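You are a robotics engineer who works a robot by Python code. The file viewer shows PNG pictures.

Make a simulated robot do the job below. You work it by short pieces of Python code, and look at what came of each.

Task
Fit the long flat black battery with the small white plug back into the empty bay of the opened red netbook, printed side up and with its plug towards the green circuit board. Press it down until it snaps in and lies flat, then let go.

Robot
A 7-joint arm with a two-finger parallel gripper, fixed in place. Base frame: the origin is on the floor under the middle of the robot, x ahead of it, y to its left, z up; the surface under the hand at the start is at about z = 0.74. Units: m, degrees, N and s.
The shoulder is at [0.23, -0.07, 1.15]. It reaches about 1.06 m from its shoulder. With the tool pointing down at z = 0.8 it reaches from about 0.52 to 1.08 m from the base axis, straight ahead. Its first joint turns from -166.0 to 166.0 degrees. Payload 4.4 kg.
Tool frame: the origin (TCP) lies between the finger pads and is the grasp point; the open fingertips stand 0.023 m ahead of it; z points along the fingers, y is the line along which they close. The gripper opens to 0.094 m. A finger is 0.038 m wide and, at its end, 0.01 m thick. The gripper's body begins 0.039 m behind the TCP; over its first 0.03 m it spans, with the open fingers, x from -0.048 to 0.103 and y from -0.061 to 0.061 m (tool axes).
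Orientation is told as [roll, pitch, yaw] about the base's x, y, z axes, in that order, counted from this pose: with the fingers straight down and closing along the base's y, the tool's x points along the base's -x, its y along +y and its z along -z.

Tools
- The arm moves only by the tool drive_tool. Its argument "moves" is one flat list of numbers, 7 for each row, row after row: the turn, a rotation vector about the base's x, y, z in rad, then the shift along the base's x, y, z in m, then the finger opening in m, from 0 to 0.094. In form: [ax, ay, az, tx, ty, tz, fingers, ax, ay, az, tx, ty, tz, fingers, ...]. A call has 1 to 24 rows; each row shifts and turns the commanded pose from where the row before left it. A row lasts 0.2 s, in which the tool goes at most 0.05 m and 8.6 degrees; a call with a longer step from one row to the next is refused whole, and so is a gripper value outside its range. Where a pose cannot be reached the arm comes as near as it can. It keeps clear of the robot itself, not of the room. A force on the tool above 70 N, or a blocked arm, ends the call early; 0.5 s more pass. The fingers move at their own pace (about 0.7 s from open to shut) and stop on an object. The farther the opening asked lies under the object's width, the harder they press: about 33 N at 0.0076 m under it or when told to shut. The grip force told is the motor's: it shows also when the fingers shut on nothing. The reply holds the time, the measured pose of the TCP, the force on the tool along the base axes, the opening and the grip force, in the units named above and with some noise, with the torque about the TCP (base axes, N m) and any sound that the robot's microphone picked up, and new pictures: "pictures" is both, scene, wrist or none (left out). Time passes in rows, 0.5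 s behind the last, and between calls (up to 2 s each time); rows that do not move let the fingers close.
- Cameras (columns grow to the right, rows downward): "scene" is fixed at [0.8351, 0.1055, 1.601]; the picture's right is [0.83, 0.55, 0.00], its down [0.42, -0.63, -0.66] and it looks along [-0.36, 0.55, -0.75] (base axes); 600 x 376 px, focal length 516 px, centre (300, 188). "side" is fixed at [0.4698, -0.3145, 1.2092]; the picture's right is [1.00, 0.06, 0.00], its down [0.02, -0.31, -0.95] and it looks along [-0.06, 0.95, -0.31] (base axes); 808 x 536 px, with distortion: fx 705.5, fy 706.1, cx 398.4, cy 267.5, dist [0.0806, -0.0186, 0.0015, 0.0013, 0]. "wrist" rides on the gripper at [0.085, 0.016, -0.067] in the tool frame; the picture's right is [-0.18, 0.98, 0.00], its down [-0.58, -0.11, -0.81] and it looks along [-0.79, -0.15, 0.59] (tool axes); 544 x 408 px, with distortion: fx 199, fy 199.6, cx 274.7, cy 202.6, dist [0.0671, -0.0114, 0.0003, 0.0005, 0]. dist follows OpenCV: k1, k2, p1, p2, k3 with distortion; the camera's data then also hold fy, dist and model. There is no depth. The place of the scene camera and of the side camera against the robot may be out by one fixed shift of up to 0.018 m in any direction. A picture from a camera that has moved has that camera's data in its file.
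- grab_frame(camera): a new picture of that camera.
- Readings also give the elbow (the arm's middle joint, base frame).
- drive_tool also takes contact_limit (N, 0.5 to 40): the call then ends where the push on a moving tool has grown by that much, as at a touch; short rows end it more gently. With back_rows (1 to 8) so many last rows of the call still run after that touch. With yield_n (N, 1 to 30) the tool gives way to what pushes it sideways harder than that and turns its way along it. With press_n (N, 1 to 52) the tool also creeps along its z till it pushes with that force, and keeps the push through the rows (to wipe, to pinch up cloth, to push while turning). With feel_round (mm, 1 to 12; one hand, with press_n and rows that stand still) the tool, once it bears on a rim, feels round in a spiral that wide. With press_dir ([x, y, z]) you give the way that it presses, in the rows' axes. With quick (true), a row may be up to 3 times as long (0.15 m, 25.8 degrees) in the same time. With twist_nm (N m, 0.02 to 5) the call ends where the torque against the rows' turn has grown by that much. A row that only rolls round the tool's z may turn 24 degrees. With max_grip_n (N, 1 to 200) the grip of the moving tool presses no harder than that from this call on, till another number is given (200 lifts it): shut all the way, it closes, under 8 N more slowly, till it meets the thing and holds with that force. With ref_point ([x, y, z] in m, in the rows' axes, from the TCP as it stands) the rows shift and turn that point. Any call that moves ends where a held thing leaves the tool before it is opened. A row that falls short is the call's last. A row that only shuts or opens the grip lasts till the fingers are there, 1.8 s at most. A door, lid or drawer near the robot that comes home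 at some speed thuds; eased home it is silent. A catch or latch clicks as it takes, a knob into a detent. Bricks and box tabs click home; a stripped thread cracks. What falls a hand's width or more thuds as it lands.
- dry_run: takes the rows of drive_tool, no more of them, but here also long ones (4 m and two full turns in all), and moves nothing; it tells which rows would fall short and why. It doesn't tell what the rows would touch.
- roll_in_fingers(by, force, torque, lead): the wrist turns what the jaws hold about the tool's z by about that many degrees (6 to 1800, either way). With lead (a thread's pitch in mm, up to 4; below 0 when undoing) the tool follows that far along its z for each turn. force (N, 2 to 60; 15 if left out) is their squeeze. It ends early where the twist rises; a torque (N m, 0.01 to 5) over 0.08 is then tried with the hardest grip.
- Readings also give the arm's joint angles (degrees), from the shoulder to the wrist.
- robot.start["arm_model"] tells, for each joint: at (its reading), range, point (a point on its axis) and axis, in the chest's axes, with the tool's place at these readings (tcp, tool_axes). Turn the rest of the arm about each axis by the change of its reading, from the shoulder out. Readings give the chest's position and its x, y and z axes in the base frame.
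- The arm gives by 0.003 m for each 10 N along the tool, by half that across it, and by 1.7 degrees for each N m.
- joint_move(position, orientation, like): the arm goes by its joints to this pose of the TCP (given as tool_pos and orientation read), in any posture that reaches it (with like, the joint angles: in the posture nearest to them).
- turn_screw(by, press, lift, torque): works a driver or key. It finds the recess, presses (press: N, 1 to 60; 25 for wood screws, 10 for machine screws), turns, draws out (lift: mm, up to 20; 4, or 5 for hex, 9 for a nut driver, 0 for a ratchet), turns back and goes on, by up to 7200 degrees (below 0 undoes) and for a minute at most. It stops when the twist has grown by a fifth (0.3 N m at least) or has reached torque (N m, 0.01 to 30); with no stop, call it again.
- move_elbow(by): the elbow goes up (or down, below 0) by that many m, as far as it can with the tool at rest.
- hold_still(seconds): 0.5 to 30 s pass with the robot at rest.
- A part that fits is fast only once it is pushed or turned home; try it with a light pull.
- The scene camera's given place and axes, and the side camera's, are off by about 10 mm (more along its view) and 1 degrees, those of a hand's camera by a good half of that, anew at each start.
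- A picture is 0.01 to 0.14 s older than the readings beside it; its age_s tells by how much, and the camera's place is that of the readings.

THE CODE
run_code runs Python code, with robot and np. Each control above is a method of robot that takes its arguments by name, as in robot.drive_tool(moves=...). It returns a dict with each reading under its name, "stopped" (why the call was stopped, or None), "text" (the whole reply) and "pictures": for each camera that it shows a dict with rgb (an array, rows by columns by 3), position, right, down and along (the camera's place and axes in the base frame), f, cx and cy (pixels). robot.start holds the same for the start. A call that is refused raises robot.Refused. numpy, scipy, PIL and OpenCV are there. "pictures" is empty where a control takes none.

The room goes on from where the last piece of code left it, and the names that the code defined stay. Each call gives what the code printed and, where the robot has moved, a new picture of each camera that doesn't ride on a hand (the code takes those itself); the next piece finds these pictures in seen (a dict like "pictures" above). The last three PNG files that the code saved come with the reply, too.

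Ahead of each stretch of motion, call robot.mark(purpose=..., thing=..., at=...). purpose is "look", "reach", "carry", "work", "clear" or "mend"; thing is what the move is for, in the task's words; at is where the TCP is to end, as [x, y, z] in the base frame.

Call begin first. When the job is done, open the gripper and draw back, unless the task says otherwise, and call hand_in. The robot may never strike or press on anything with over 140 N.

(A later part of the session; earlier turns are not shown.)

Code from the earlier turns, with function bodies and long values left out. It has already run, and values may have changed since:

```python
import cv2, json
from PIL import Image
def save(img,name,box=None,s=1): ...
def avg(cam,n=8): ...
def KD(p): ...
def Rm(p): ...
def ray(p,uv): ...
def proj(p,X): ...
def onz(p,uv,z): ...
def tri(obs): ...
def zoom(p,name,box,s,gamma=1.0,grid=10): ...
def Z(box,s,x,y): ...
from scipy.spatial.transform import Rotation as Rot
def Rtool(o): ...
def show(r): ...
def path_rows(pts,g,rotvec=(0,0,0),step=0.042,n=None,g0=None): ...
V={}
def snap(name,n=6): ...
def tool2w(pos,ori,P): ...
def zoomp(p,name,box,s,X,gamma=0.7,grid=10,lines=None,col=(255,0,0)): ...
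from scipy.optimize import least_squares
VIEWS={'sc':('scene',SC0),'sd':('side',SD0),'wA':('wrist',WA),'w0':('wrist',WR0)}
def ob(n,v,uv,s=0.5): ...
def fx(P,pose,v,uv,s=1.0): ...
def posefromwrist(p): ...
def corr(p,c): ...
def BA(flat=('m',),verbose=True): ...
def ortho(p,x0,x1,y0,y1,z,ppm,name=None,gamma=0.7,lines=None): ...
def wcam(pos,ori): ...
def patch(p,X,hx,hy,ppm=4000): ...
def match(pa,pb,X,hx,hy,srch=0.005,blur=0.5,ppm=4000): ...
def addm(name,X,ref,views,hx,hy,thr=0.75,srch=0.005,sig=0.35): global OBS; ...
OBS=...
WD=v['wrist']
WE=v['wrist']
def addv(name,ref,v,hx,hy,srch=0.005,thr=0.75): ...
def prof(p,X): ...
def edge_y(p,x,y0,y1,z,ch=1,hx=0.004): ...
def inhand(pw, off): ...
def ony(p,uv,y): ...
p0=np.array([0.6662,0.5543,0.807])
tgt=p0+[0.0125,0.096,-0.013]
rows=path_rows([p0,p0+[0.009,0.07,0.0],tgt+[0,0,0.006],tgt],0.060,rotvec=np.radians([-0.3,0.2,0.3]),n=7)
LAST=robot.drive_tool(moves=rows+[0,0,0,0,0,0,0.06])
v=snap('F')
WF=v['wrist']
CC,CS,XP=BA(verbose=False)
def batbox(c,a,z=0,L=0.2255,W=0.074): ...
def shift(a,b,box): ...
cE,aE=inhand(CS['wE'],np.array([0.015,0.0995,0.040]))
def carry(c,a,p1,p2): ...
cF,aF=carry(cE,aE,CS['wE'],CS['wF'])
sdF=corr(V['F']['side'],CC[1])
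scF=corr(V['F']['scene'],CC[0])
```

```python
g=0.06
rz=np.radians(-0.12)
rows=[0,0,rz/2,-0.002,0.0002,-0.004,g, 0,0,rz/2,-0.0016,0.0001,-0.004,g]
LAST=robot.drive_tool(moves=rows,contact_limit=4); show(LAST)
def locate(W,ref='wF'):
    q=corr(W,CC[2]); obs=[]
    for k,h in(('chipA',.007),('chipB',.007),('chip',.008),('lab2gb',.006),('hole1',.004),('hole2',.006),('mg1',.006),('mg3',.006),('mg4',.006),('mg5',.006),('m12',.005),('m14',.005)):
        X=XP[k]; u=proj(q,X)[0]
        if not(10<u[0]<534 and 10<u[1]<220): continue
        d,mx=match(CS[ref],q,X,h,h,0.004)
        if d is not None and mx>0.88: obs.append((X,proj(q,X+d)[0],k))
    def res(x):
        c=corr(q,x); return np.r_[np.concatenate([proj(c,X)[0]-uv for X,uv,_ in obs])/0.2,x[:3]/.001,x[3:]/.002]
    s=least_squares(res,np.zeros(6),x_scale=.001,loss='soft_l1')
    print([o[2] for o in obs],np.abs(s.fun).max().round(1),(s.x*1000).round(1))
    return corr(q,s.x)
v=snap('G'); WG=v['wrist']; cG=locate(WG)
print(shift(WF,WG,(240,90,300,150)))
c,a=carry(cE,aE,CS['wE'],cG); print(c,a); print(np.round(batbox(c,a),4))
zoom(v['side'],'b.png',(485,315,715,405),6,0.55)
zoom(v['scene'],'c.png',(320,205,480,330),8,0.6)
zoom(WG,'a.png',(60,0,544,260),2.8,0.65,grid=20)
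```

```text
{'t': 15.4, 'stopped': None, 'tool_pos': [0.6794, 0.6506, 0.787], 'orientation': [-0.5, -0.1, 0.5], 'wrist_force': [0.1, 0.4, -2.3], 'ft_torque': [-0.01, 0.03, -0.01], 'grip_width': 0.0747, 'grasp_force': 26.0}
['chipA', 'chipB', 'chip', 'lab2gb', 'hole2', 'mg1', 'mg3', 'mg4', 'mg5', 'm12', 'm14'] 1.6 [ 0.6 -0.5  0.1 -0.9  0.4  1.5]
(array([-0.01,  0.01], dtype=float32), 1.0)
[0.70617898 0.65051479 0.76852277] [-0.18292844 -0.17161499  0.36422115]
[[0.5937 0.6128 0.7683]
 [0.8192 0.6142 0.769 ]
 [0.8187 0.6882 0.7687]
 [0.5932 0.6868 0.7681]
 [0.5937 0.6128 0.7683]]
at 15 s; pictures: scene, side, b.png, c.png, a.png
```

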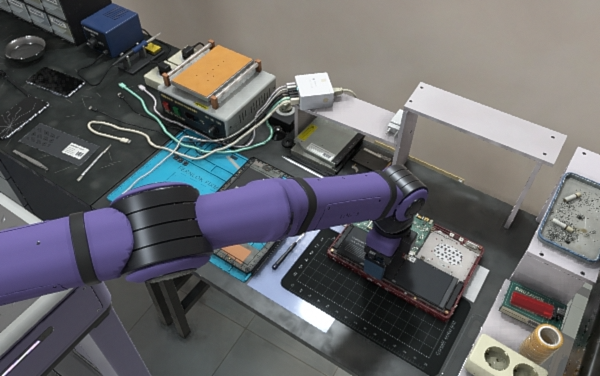

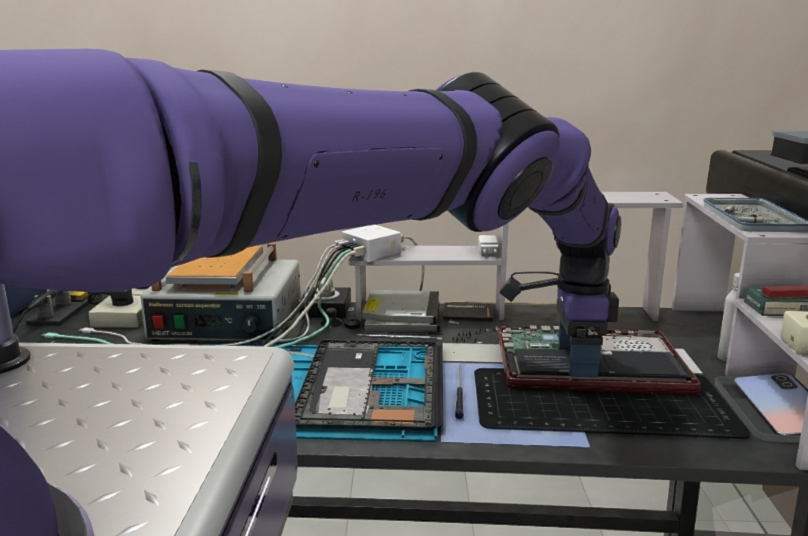

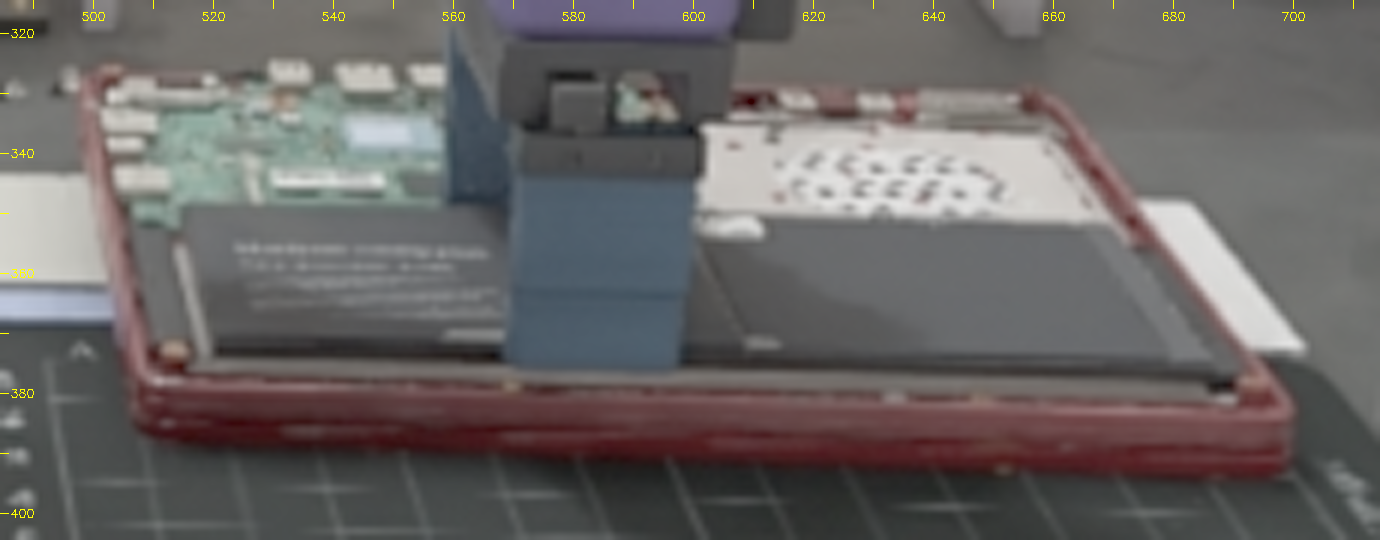

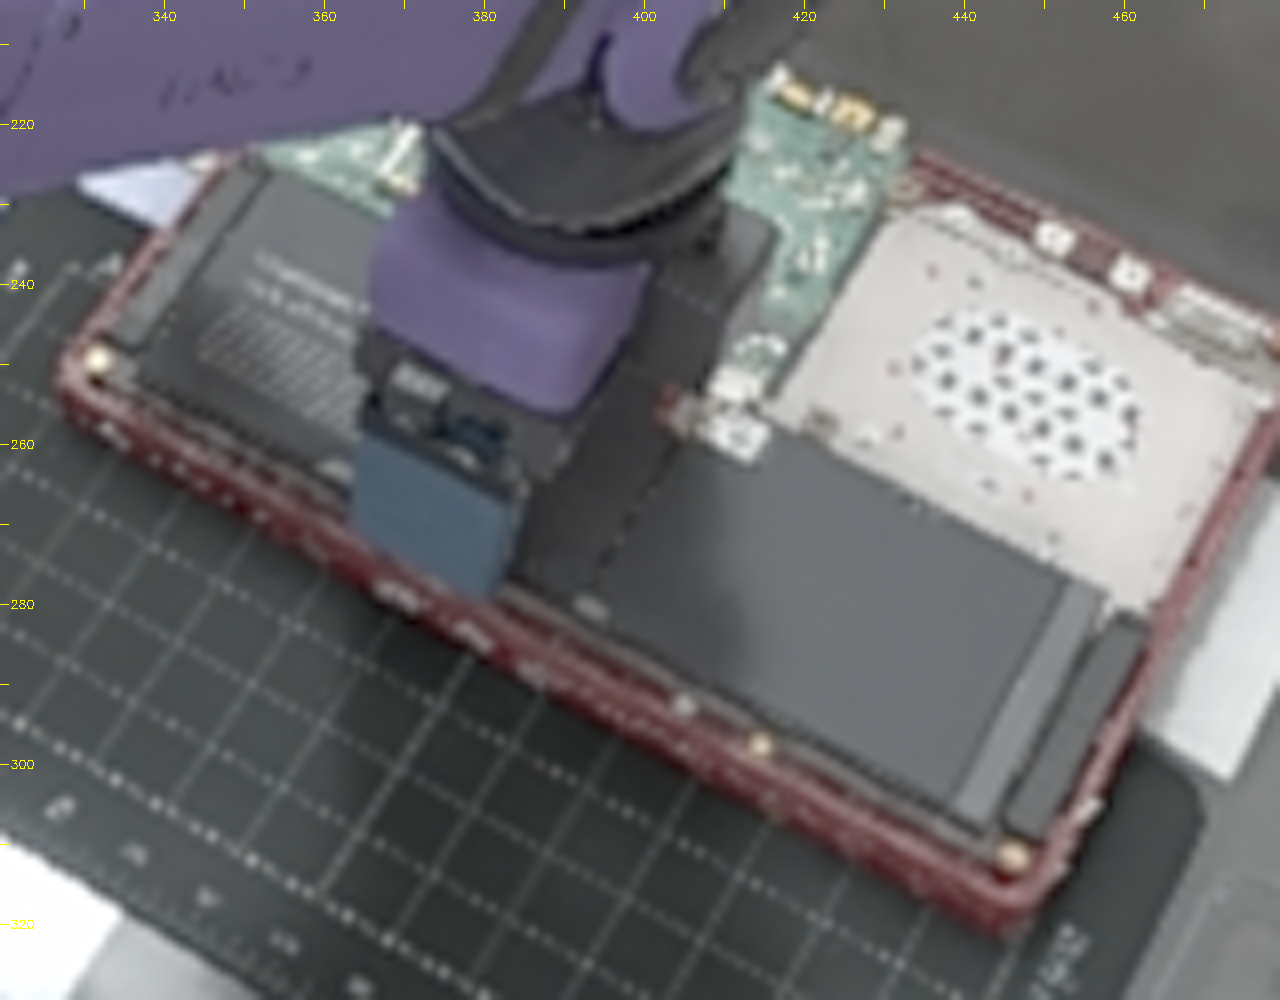

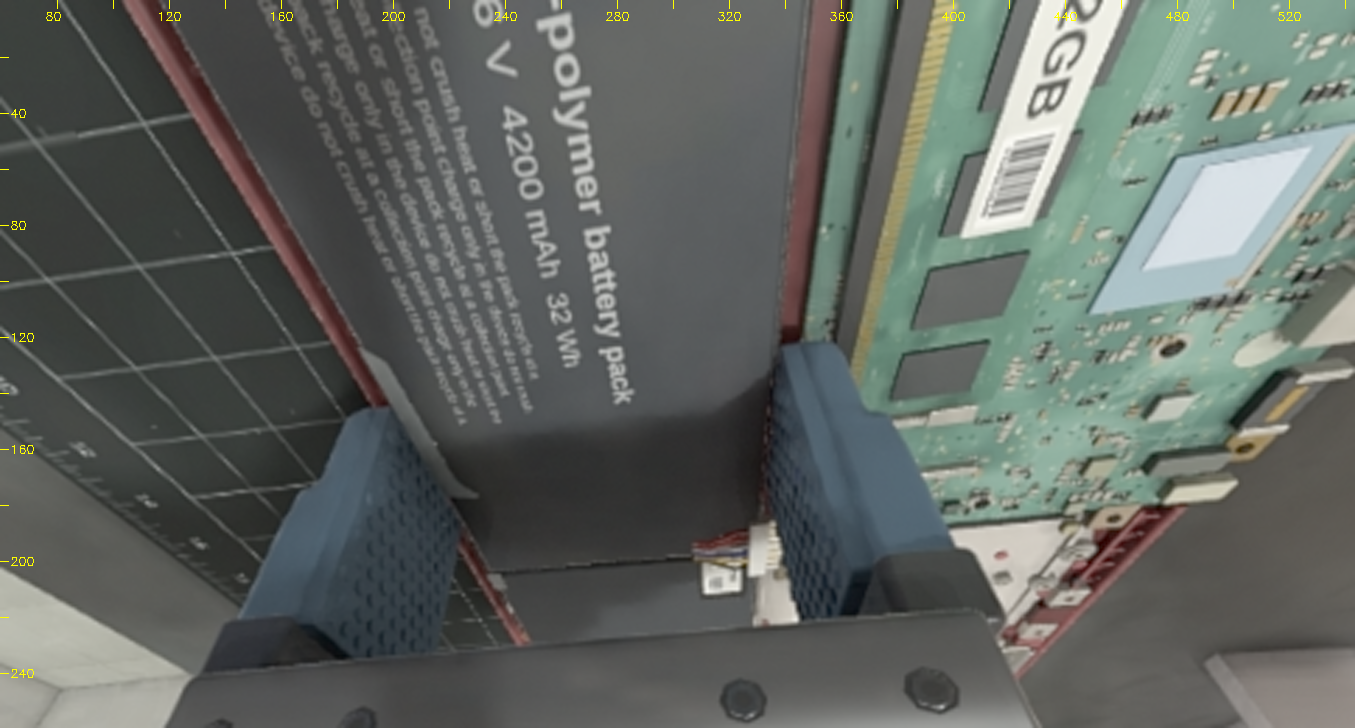

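```python
rows=[0,0,np.radians(-0.1),0,-0.0001,-0.002,g]+[0,0,0,0,0,-0.001,g]*6
LAST=robot.drive_tool(moves=rows,contact_limit=5); show(LAST); print(LAST['text'])
v=snap('H'); WH=v['wrist']; cH=locate(WH)
print(shift(WF,WH,(240,90,300,150)),shift(WF,WH,(200,0,290,80)),shift(WF,WH,(300,190,326,215)))
c,a=carry(cE,aE,CS['wE'],cH); print(c,a); print(np.round(batbox(c,a),4))
zoom(v['side'],'b.png',(485,315,715,405),6,0.55)
zoom(v['scene'],'c.png',(320,205,480,330),8,0.6)
zoom(WH,'a.png',(60,0,544,260),2.8,0.65,grid=20)
```

```text
{'t': 17.4, 'stopped': "stopped in row 7: the force on the tool changed by as much as was asked; the commanded pose now lies on the row's line, as far along as the tool got", 'tool_pos': [0.678, 0.6505, 0.7826], 'orientation': [-0.6, 0.0, -0.1], 'wrist_force': [0.1, 0.6, 0.3], 'ft_torque': [-0.06, 0.07, -0.03], 'grip_width': 0.0747, 'grasp_force': 26.3}
t: 17.4
tool_pos: [0.678, 0.6505, 0.7826]
orientation: [-0.6, 0.0, -0.1]
wrist_force: [0.1, 0.6, 0.3]
ft_torque: [-0.06, 0.07, -0.03]
grip_width: 0.0747
grasp_force: 26.3
joint angles: [-51.1, 89.2, 28.0, 32.1, -32.1, 63.3, 67.5]
elbow: [0.5087, 0.3039, 1.1213]
joints allow a turn about the tool's z of: [110.0, -240.0]
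chest position: [0.2317, 0.0011, 1.1492]
chest axes: [[1.0, 0.0, -0.0014], [0.0, 1.0, -0.001], [0.0014, 0.001, 1.0]]
stopped in row 7: the force on the tool changed by as much as was asked; the commanded pose now lies on the row's line, as far along as the tool got
['chipA', 'chipB', 'chip', 'lab2gb', 'hole1', 'hole2', 'mg1', 'mg3', 'mg4', 'm12', 'm14'] 2.8 [ 1.   0.4  0.9 -1.   1.4  0.5]
(array([-0.01,  0.01], dtype=float32), 1.0) (array([-0.01,  0.02], dtype=float32), 0.999) (array([0.02, 0.  ], dtype=float32), 0.999)
[0.70461002 0.64979298 0.76482937] [-0.3143386  -0.07468579 -0.17740667]
[[0.5917 0.6131 0.7649]
 [0.8172 0.6124 0.7652]
 [0.8175 0.6864 0.7648]
 [0.592  0.6871 0.7645]
 [0.5917 0.6131 0.7649]]
at 17 s; pictures: scene, side, b.png, c.png, a.png
```

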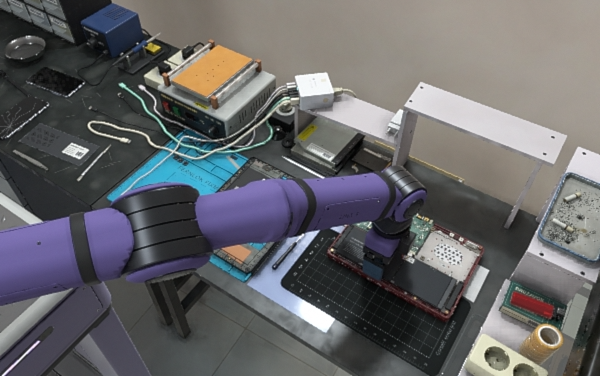

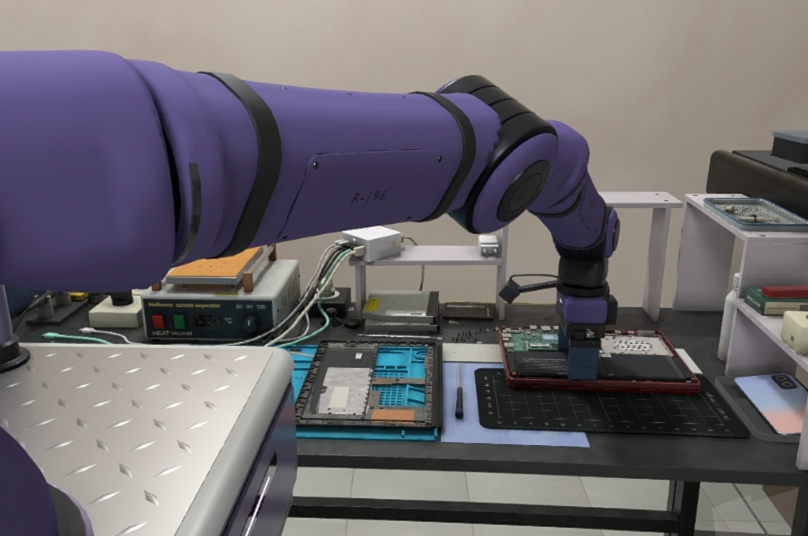

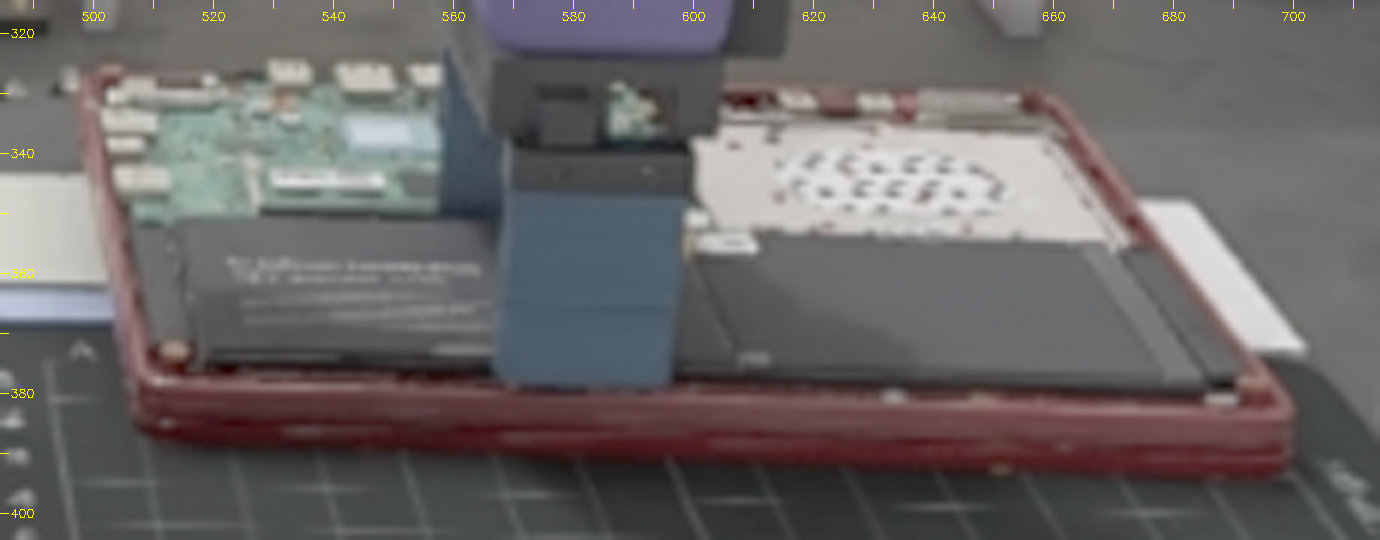

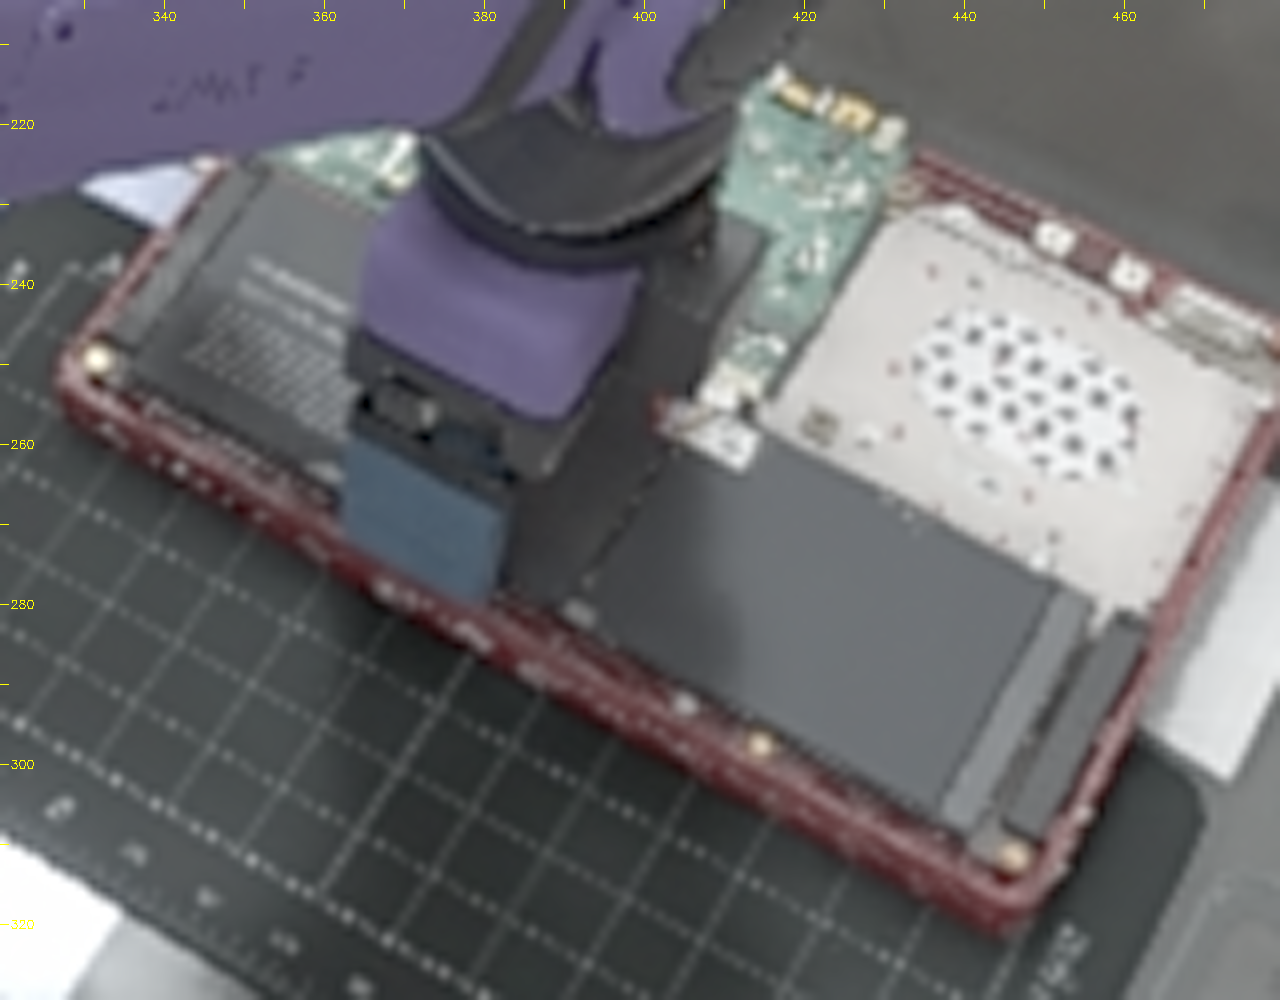

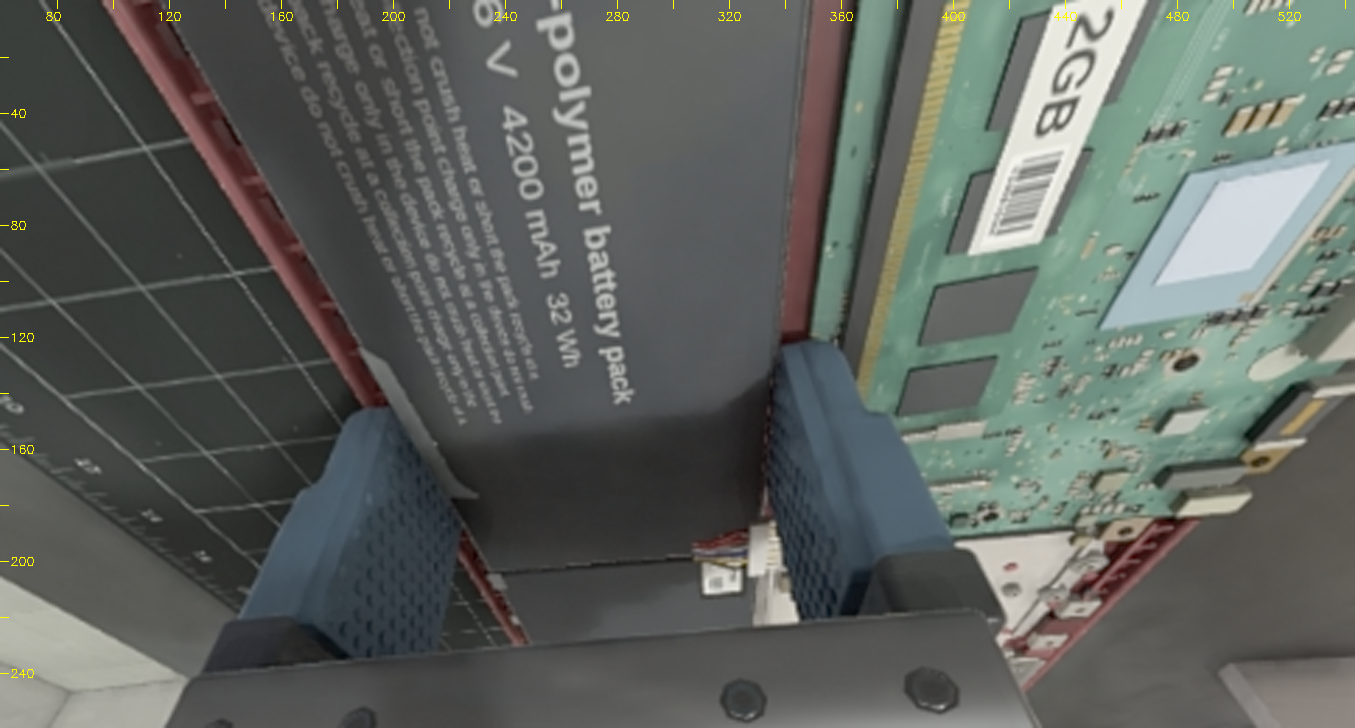

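```python
rows=[0,0,np.radians(0.15),0.0007,0.0002,0.0001,g, 0,0,np.radians(0.12),0.0006,0.0002,0,g]
LAST=robot.drive_tool(moves=rows,contact_limit=6); show(LAST)
v=snap('I'); WI=v['wrist']; cI=locate(WI)
print(shift(WF,WI,(240,90,300,150)))
c,a=carry(cE,aE,CS['wE'],cI); print(c,a); print(np.round(batbox(c,a),4))
for k in 'GHI':
    s_=corr(V[k]['scene'],CC[0]); z={'G':.7682,'H':.7645,'I':.7645}[k]
    print(k,'scene far',[round(float(edge_y(s_,x,0.682,0.692,z))*1000,2) for x in (.75,.76,.78,.79,.81)])
zoom(v['side'],'b.png',(485,315,715,405),6,0.55)
zoom(v['scene'],'c.png',(320,205,480,330),8,0.6)
```

```text
{'t': 18.3, 'stopped': None, 'tool_pos': [0.6793, 0.651, 0.7832], 'orientation': [-0.3, 0.2, 0.2], 'wrist_force': [0.1, 0.3, -1.4], 'ft_torque': [-0.02, 0.08, -0.01], 'grip_width': 0.0747, 'grasp_force': 26.4}
['chipA', 'chipB', 'chip', 'lab2gb', 'hole2', 'mg1', 'mg3', 'mg4', 'm12', 'm14'] 2.4 [ 0.5 -0.8 -0.1 -1.6 -0.7  2. ]
(array([-0.01,  0.02], dtype=float32), 1.0)
[0.70490551 0.65079344 0.76432456] [ 0.04009738 -0.03536261  0.14216239]
[[0.5922 0.6135 0.7642]
 [0.8177 0.6141 0.7644]
 [0.8176 0.6881 0.7644]
 [0.5921 0.6875 0.7643]
 [0.5922 0.6135 0.7642]]
G scene far [686.28, 686.46, 685.99, 685.86, 686.16]
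H scene far [685.6, 686.04, 685.72, 685.22, 685.79]
I scene far [685.95, 686.33, 686.56, 686.86, 686.57]
at 18 s; pictures: scene, side, b.png, c.png
```

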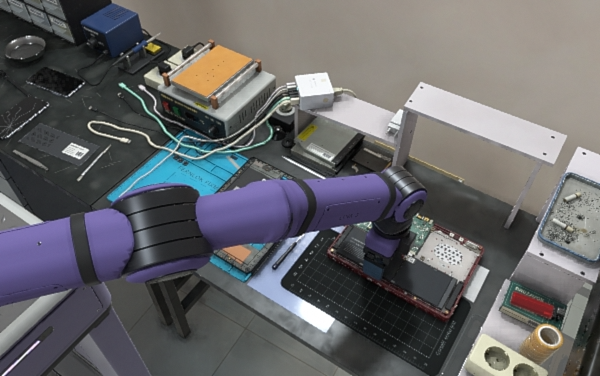

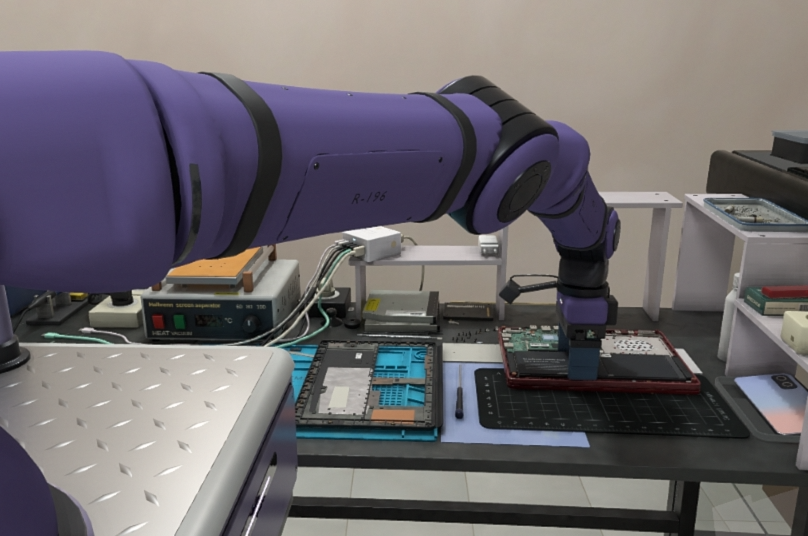

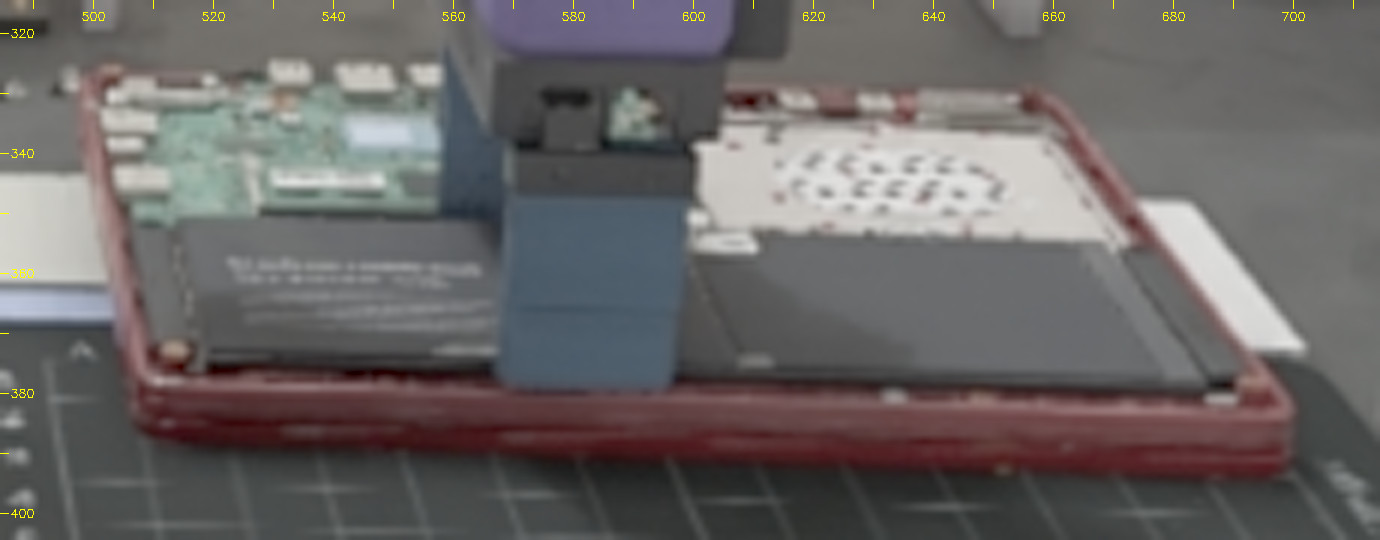

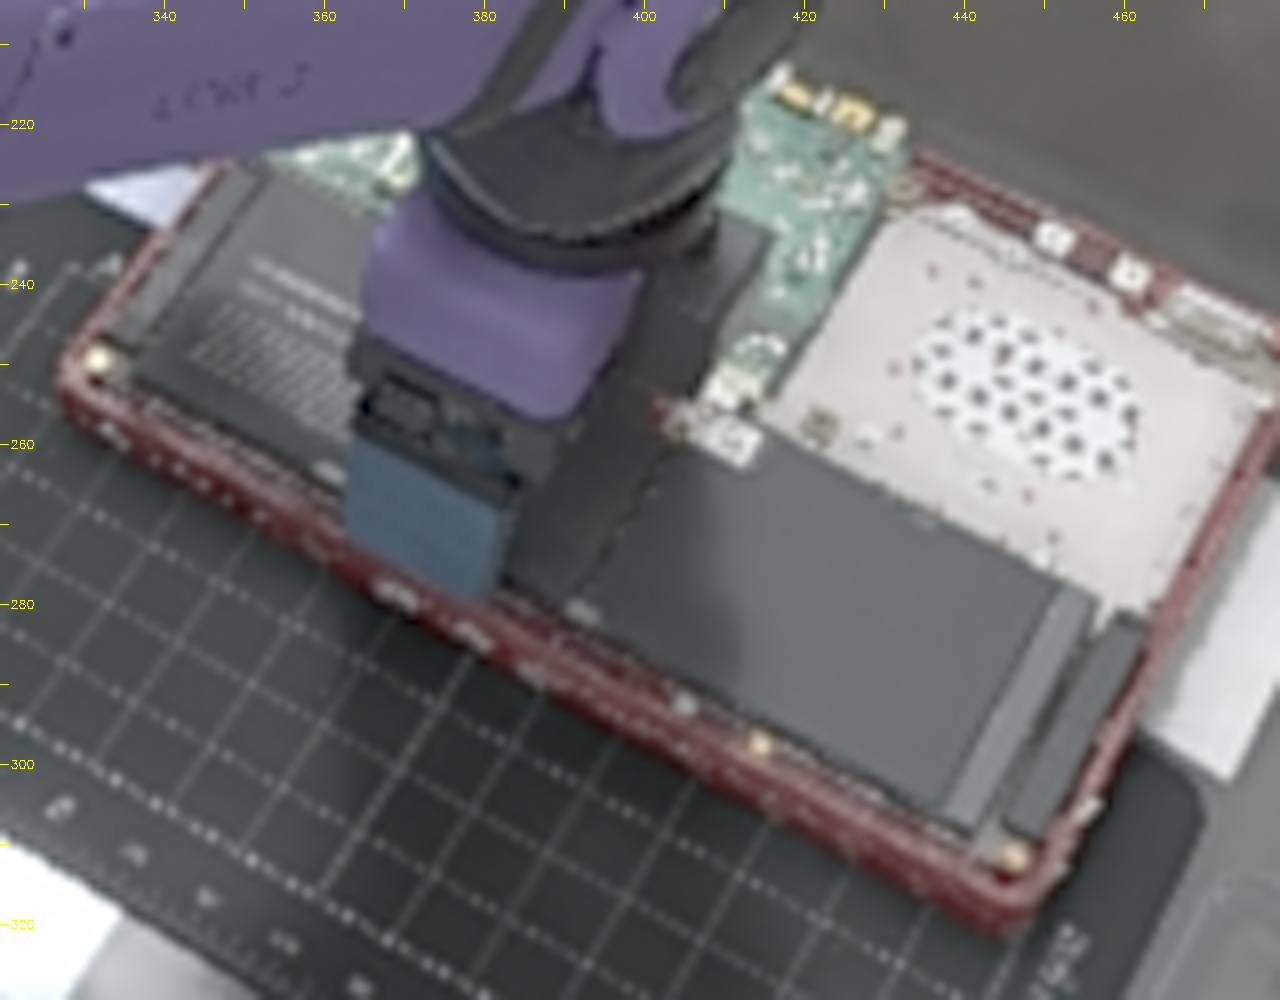

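```python
robot.mark(purpose='carry',thing='battery',at=[0.679,0.651,0.783])
LAST=robot.drive_tool(moves=[0,0,0,0,0,0,0.0785]); show(LAST); print(LAST['text'])
v=snap('J'); WJ=v['wrist']; cJ=locate(WJ)
def inhand(pw,off,feats=None,thr=0.85):
    out=[]
    for X,hx,hy in(feats or (([0.612,0.459,0.7482],.008,.009),([0.630,0.459,0.7482],.009,.009),([0.612,0.437,0.7482],.008,.009),([0.632,0.437,0.7482],.009,.009),([0.7023,0.4815,0.7483],.008,.006),([0.690,0.422,0.7482],.008,.006))):
        q=dict(pw); q['position']=pw['position']-off
        d,mx=match(CS['wB'],q,np.array(X),hx,hy,0.005)
        if d is not None and mx>thr: out.append((np.array(X),proj(q,np.array(X)+d)[0],mx))
    def res(x):
        R=Rot.from_rotvec(x[3:]).as_matrix(); c=np.array([0.6787,0.4548,0.7482])
        return np.r_[np.concatenate([proj(pw,c+off+x[:3]+R@(X-c))[0]-uv for X,uv,_ in out])/0.2, x[3:5]/0.01]
    s=least_squares(res,np.zeros(6),x_scale=0.001)
    print(len(out),[round(o[2],2) for o in out],s.fun.round(1))
    return np.array([0.6787,0.4548,0.7482])+off+s.x[:3],np.degrees(s.x[3:])
print(inhand(cI,np.array([0.0265,0.196,0.016])))
print(inhand(cJ,np.array([0.0265,0.196,0.014])))
zoom(v['side'],'b.png',(485,315,715,405),6,0.55)
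zoom(v['scene'],'c.png',(320,205,480,330),8,0.6)
zoom(WJ,'a.png',(60,0,544,260),2.8,0.65,grid=20)
```

```text
{'t': 19.1, 'stopped': None, 'tool_pos': [0.6797, 0.651, 0.7828], 'orientation': [-0.3, 0.2, 0.3], 'wrist_force': [0.0, 1.1, 0.5], 'ft_torque': [0.0, -0.03, -0.01], 'grip_width': 0.078, 'grasp_force': 0.1}
t: 19.1
tool_pos: [0.6797, 0.651, 0.7828]
orientation: [-0.3, 0.2, 0.3]
wrist_force: [0.0, 1.1, 0.5]
mean force: [0.56, -0.48, -0.13]
ft_torque: [0.0, -0.03, -0.01]
grip_width: 0.078
grasp_force: 0.1
joint angles: [-51.1, 89.5, 28.1, 31.5, -32.0, 63.3, 66.9]
elbow: [0.5061, 0.3033, 1.1177]
joints allow a turn about the tool's z of: [110.0, -240.0]
chest position: [0.2317, 0.001, 1.1492]
chest axes: [[1.0, 0.0, -0.0014], [0.0, 1.0, -0.001], [0.0014, 0.001, 1.0]]
['mg1', 'mg3', 'mg4', 'm12', 'm14'] 0.9 [ 0.1 -0.9 -0.2 -1.2 -1.2  0.4]
5 [0.99, 0.99, 0.88, 0.97, 0.98] [ 0.1  0.1  0.1  0.   0.   0.2 -0.3 -0.4  0.1  0.  -0.2 -0.2]
(array([0.70495433, 0.65073932, 0.7643716 ]), array([-0.10114219, -0.13713117,  0.09981387]))
5 [0.98, 0.99, 0.94, 0.97, 0.98] [ 0.   0.6 -0.1  0.1  0.1 -0.4 -0.3 -0.3  0.4 -0.  -0.9 -0. ]
(array([0.70491076, 0.65342053, 0.76110433]), array([-0.52272982, -0.00223254, -1.21871849]))
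at 19 s; pictures: scene, side, b.png, c.png, a.png
```

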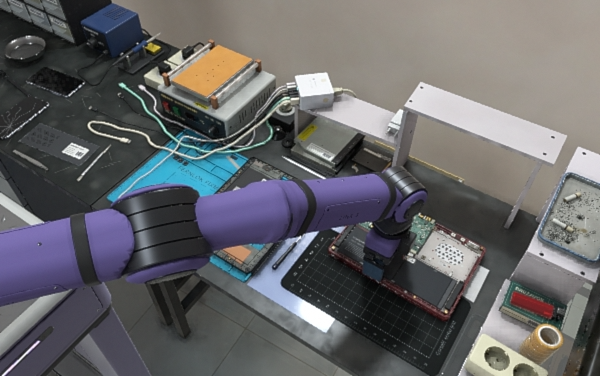

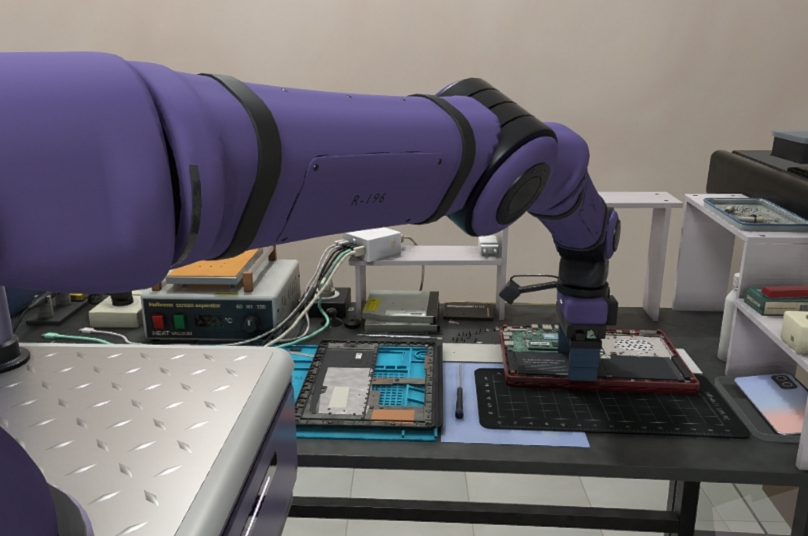

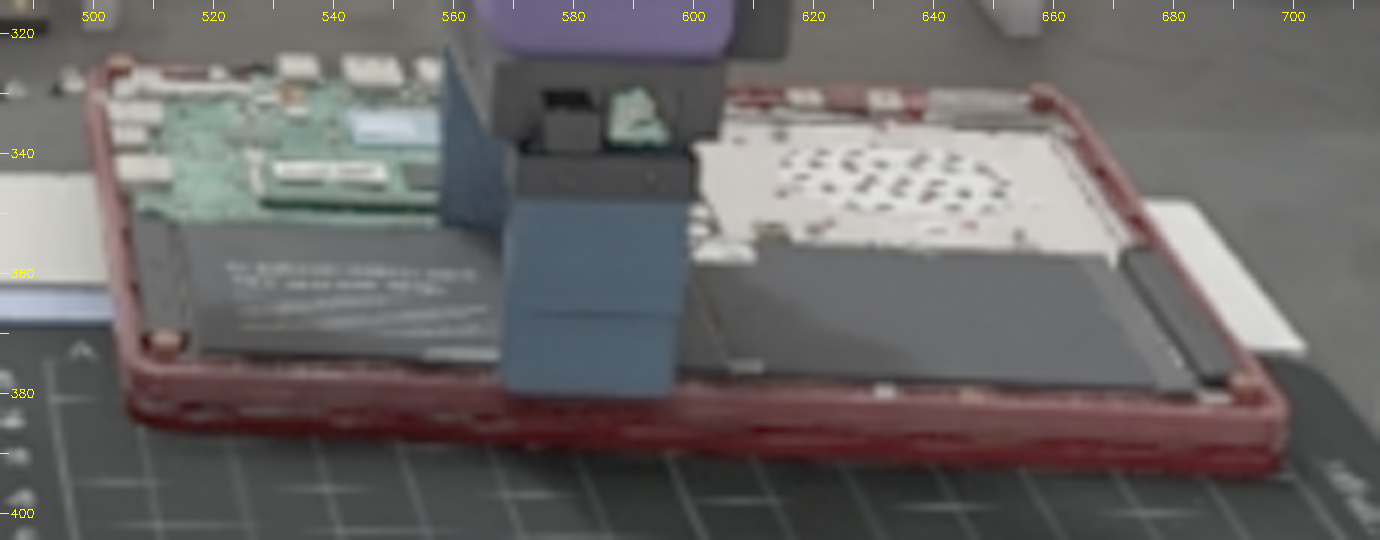

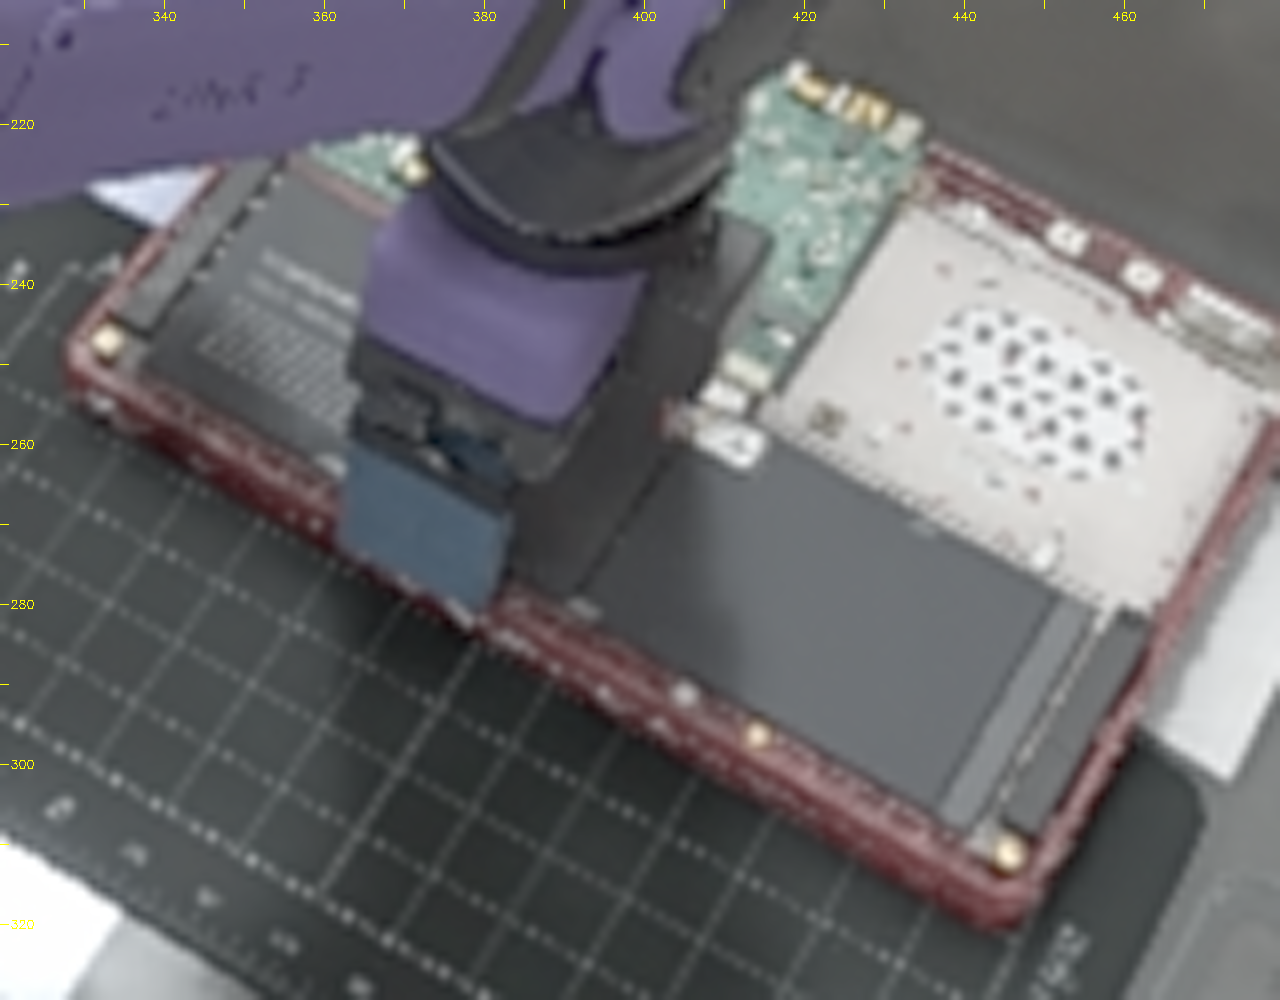

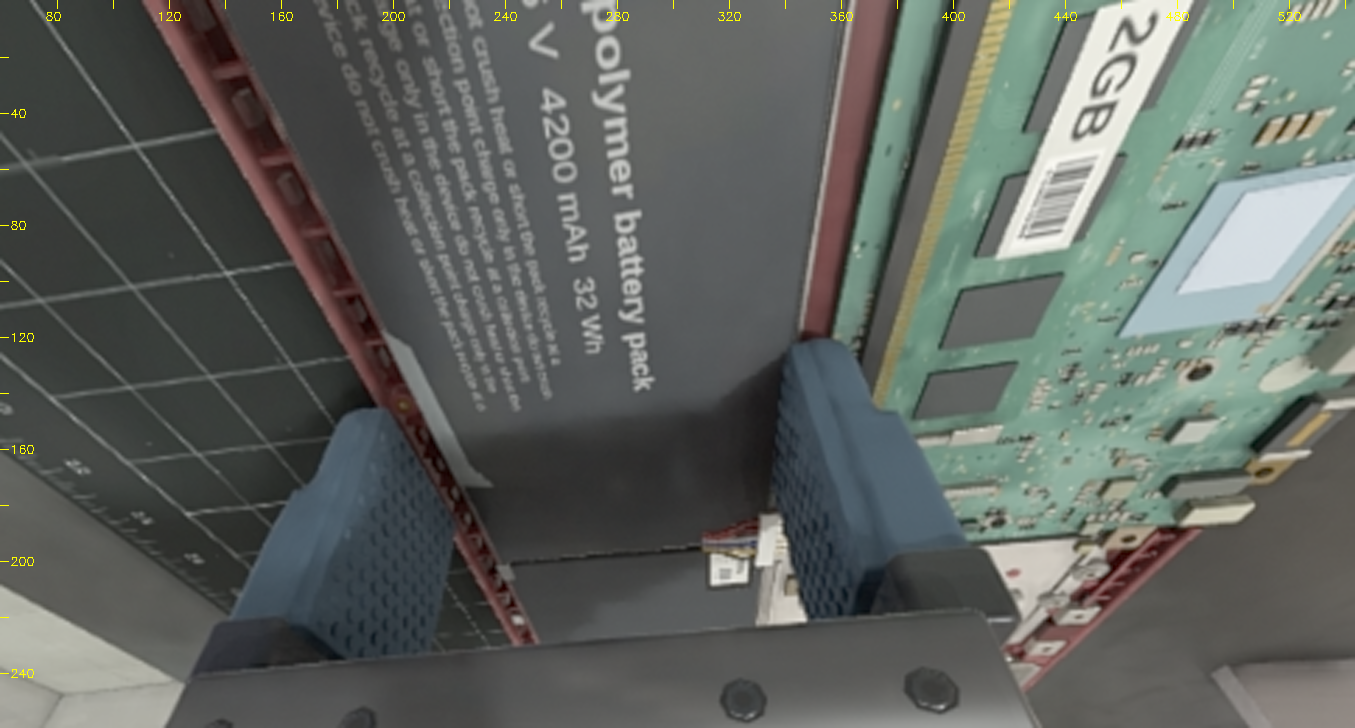

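```python
def nbshift(pairs,srch=0.008):
    A=[];B=[]
    for pa,pb,X,h in pairs:
        X=np.array(X); d,mx=match(pa,pb,X,h,h,srch)
        print(X.round(3),None if d is None else (d[:2]*1000).round(1),round(mx,2))
        if d is not None and mx>0.85: A.append(X[:2]);B.append((X+d)[:2])
    A=np.array(A);B=np.array(B); c=np.array([0.7061,0.6503])
    def res(x):
        R=np.array([[np.cos(x[2]),-np.sin(x[2])],[np.sin(x[2]),np.cos(x[2])]]); return ((A-c)@R.T+c+x[:2]-B).ravel()*1000
    s=least_squares(res,np.zeros(3),loss='soft_l1',f_scale=.3); print('res',np.abs(s.fun).max().round(2))
    return c+s.x[:2],np.degrees(s.x[2])
scJ=corr(V['J']['scene'],CC[0])
prs=[(cI,cJ,XP[k],h) for k,h in(('chipA',.007),('chipB',.007),('chip',.008),('lab2gb',.006),('hole2',.006))]
scp=lambda s_:[(CS['sc'],s_,X,h) for X,h in((XP['screw_nl'],.005),(XP['screw_nr'],.005),([.777,.735,.755],.02),(XP['sq'],.007),(XP['screw_fr'],.008))]
nb,nyaw=nbshift(prs+scp(scJ)); print(nb,nyaw)
a=[ortho(cJ,0.60,0.80,0.595,0.71,0.7605,6000,gamma=.6)[0],ortho(scJ,0.57,0.85,0.595,0.71,0.7605,6000*200/280,gamma=.6)[0]]
w_=min(x.shape[1] for x in a); Image.fromarray(np.vstack([x[:,:w_] for x in a])).save('a.png')
```

```text
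[0.658 0.72  0.759] [1.5 4.3] 0.98
[0.674 0.72  0.759] [1.6 3.7] 0.97
[0.655 0.754 0.758] [2.7 4.7] 0.98
[0.645 0.721 0.759] [1.5 4.9] 0.99
[0.68  0.775 0.755] [3.  4.5] 1.0
[0.584 0.612 0.764] [-1.1  6.3] 0.97
[0.828 0.613 0.763] [ 7.3 -6.8] 0.81
[0.777 0.735 0.755] [1.6 1.6] 0.96
[0.741 0.699 0.757] [0.6 2.3] 0.96
[0.828 0.781 0.764] [1.1 0.2] 0.86
res 1.78
[0.70583362 0.65361397] -1.409869137506549
at 19 s; pictures: a.png
```

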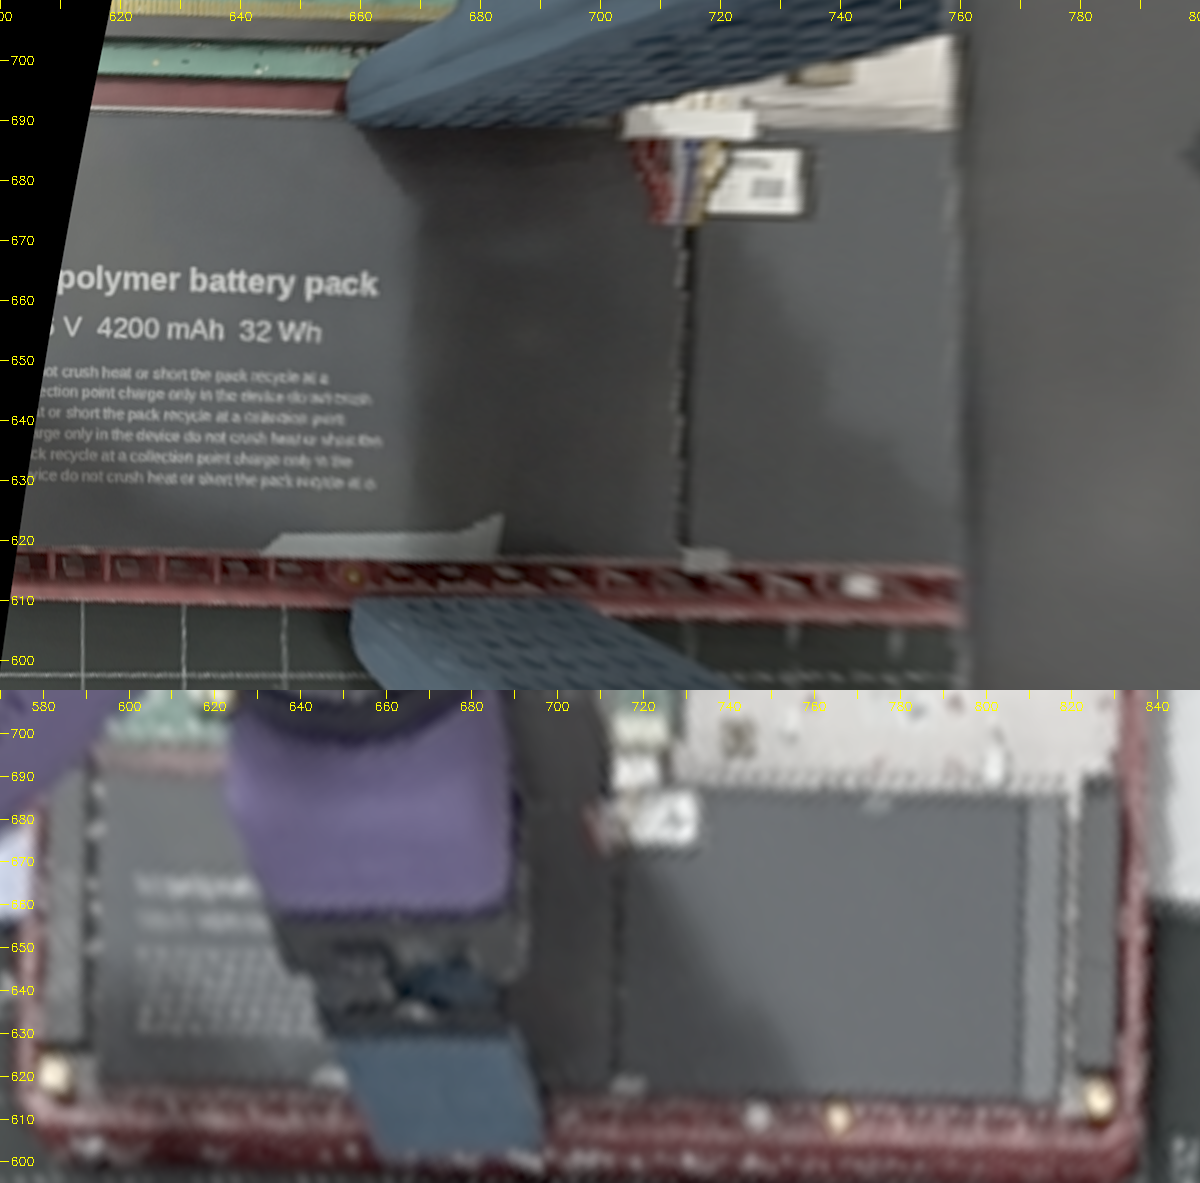

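```python
robot.mark(purpose='reach',thing='battery',at=[0.705,0.6535,0.789])
g=0.0785
rows=[0,0,0,0,0,0.005,g, 0,0,0,0.0005,0,0.008,g,
      0.001,-0.0008,0,0.005,0.0005,0.003,0.05, 0.001,-0.0008,0,0.007,0.0007,0.0,0.02, 0.001,-0.0008,0,0.007,0.0007,-0.002,0.0, 0.001,-0.0008,0,0.0045,0.0004,-0.003,0.0, 0,0,0,0.0015,0.0002,-0.004,0.0]
LAST=robot.drive_tool(moves=rows,max_grip_n=200); show(LAST); print(LAST['text'])
v=snap('K'); WK=v['wrist']
def locate_mat(W,ref='wF'):
    q=corr(W,CC[2]); obs=[]
    for X,h in [(XP[k],h) for k,h in(('mg1',.006),('mg3',.006),('mg4',.006),('mg5',.006),('m12',.005),('m14',.005),('m16',.005))]+[(np.array([x,y,0.7437]),.006) for x,y in((.657,.545),(.677,.545),(.697,.545),(.697,.565),(.657,.584),(.677,.584),(.697,.584),(.717,.565))]:
        u=proj(q,X)[0]
        if not(10<u[0]<534 and 10<u[1]<220): continue
        best=max((match(CS[r_],q,X,h,h,0.004) for r_ in('wB','wA','wF')),key=lambda t:t[1]); d,mx=best
        if d is not None and mx>0.88: obs.append((X,proj(q,X+d)[0]))
    def res(x):
        c=corr(q,x); return np.r_[np.concatenate([proj(c,X)[0]-uv for X,uv in obs])/0.2,x[:3]/.001,x[3:]/.002]
    s=least_squares(res,np.zeros(6),x_scale=.001,loss='soft_l1')
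    print(len(obs),np.abs(s.fun).max().round(1),(s.x*1000).round(1))
    return corr(q,s.x)
cK=locate_mat(WK)
zoom(v['side'],'b.png',(485,315,715,405),6,0.55)
zoom(v['scene'],'c.png',(320,205,480,330),8,0.6)
zoom(WK,'a.png',(60,0,544,260),2.8,0.65,grid=20)
```

```text
{'t': 20.8, 'stopped': None, 'tool_pos': [0.706, 0.652, 0.7883], 'orientation': [-0.2, -0.1, 0.2], 'wrist_force': [0.2, -0.4, 0.6], 'ft_torque': [-0.04, 0.04, -0.01], 'grip_width': 0.0, 'grasp_force': 23.1}
t: 20.8
tool_pos: [0.706, 0.652, 0.7883]
orientation: [-0.2, -0.1, 0.2]
wrist_force: [0.2, -0.4, 0.6]
ft_torque: [-0.04, 0.04, -0.01]
grip_width: 0.0
grasp_force: 23.1
joint angles: [-52.3, 93.9, 28.5, 19.5, -30.9, 69.1, 62.0]
elbow: [0.4974, 0.3068, 1.0814]
joints allow a turn about the tool's z of: [110.0, -230.0]
chest position: [0.2317, 0.0011, 1.1492]
chest axes: [[1.0, 0.0, -0.0014], [0.0, 1.0, -0.001], [0.0014, 0.001, 1.0]]
13 2.7 [-0.6  0.3 -0.1 -0.6 -0.2  0.4]
at 21 s; pictures: scene, side, b.png, c.png, a.png
```

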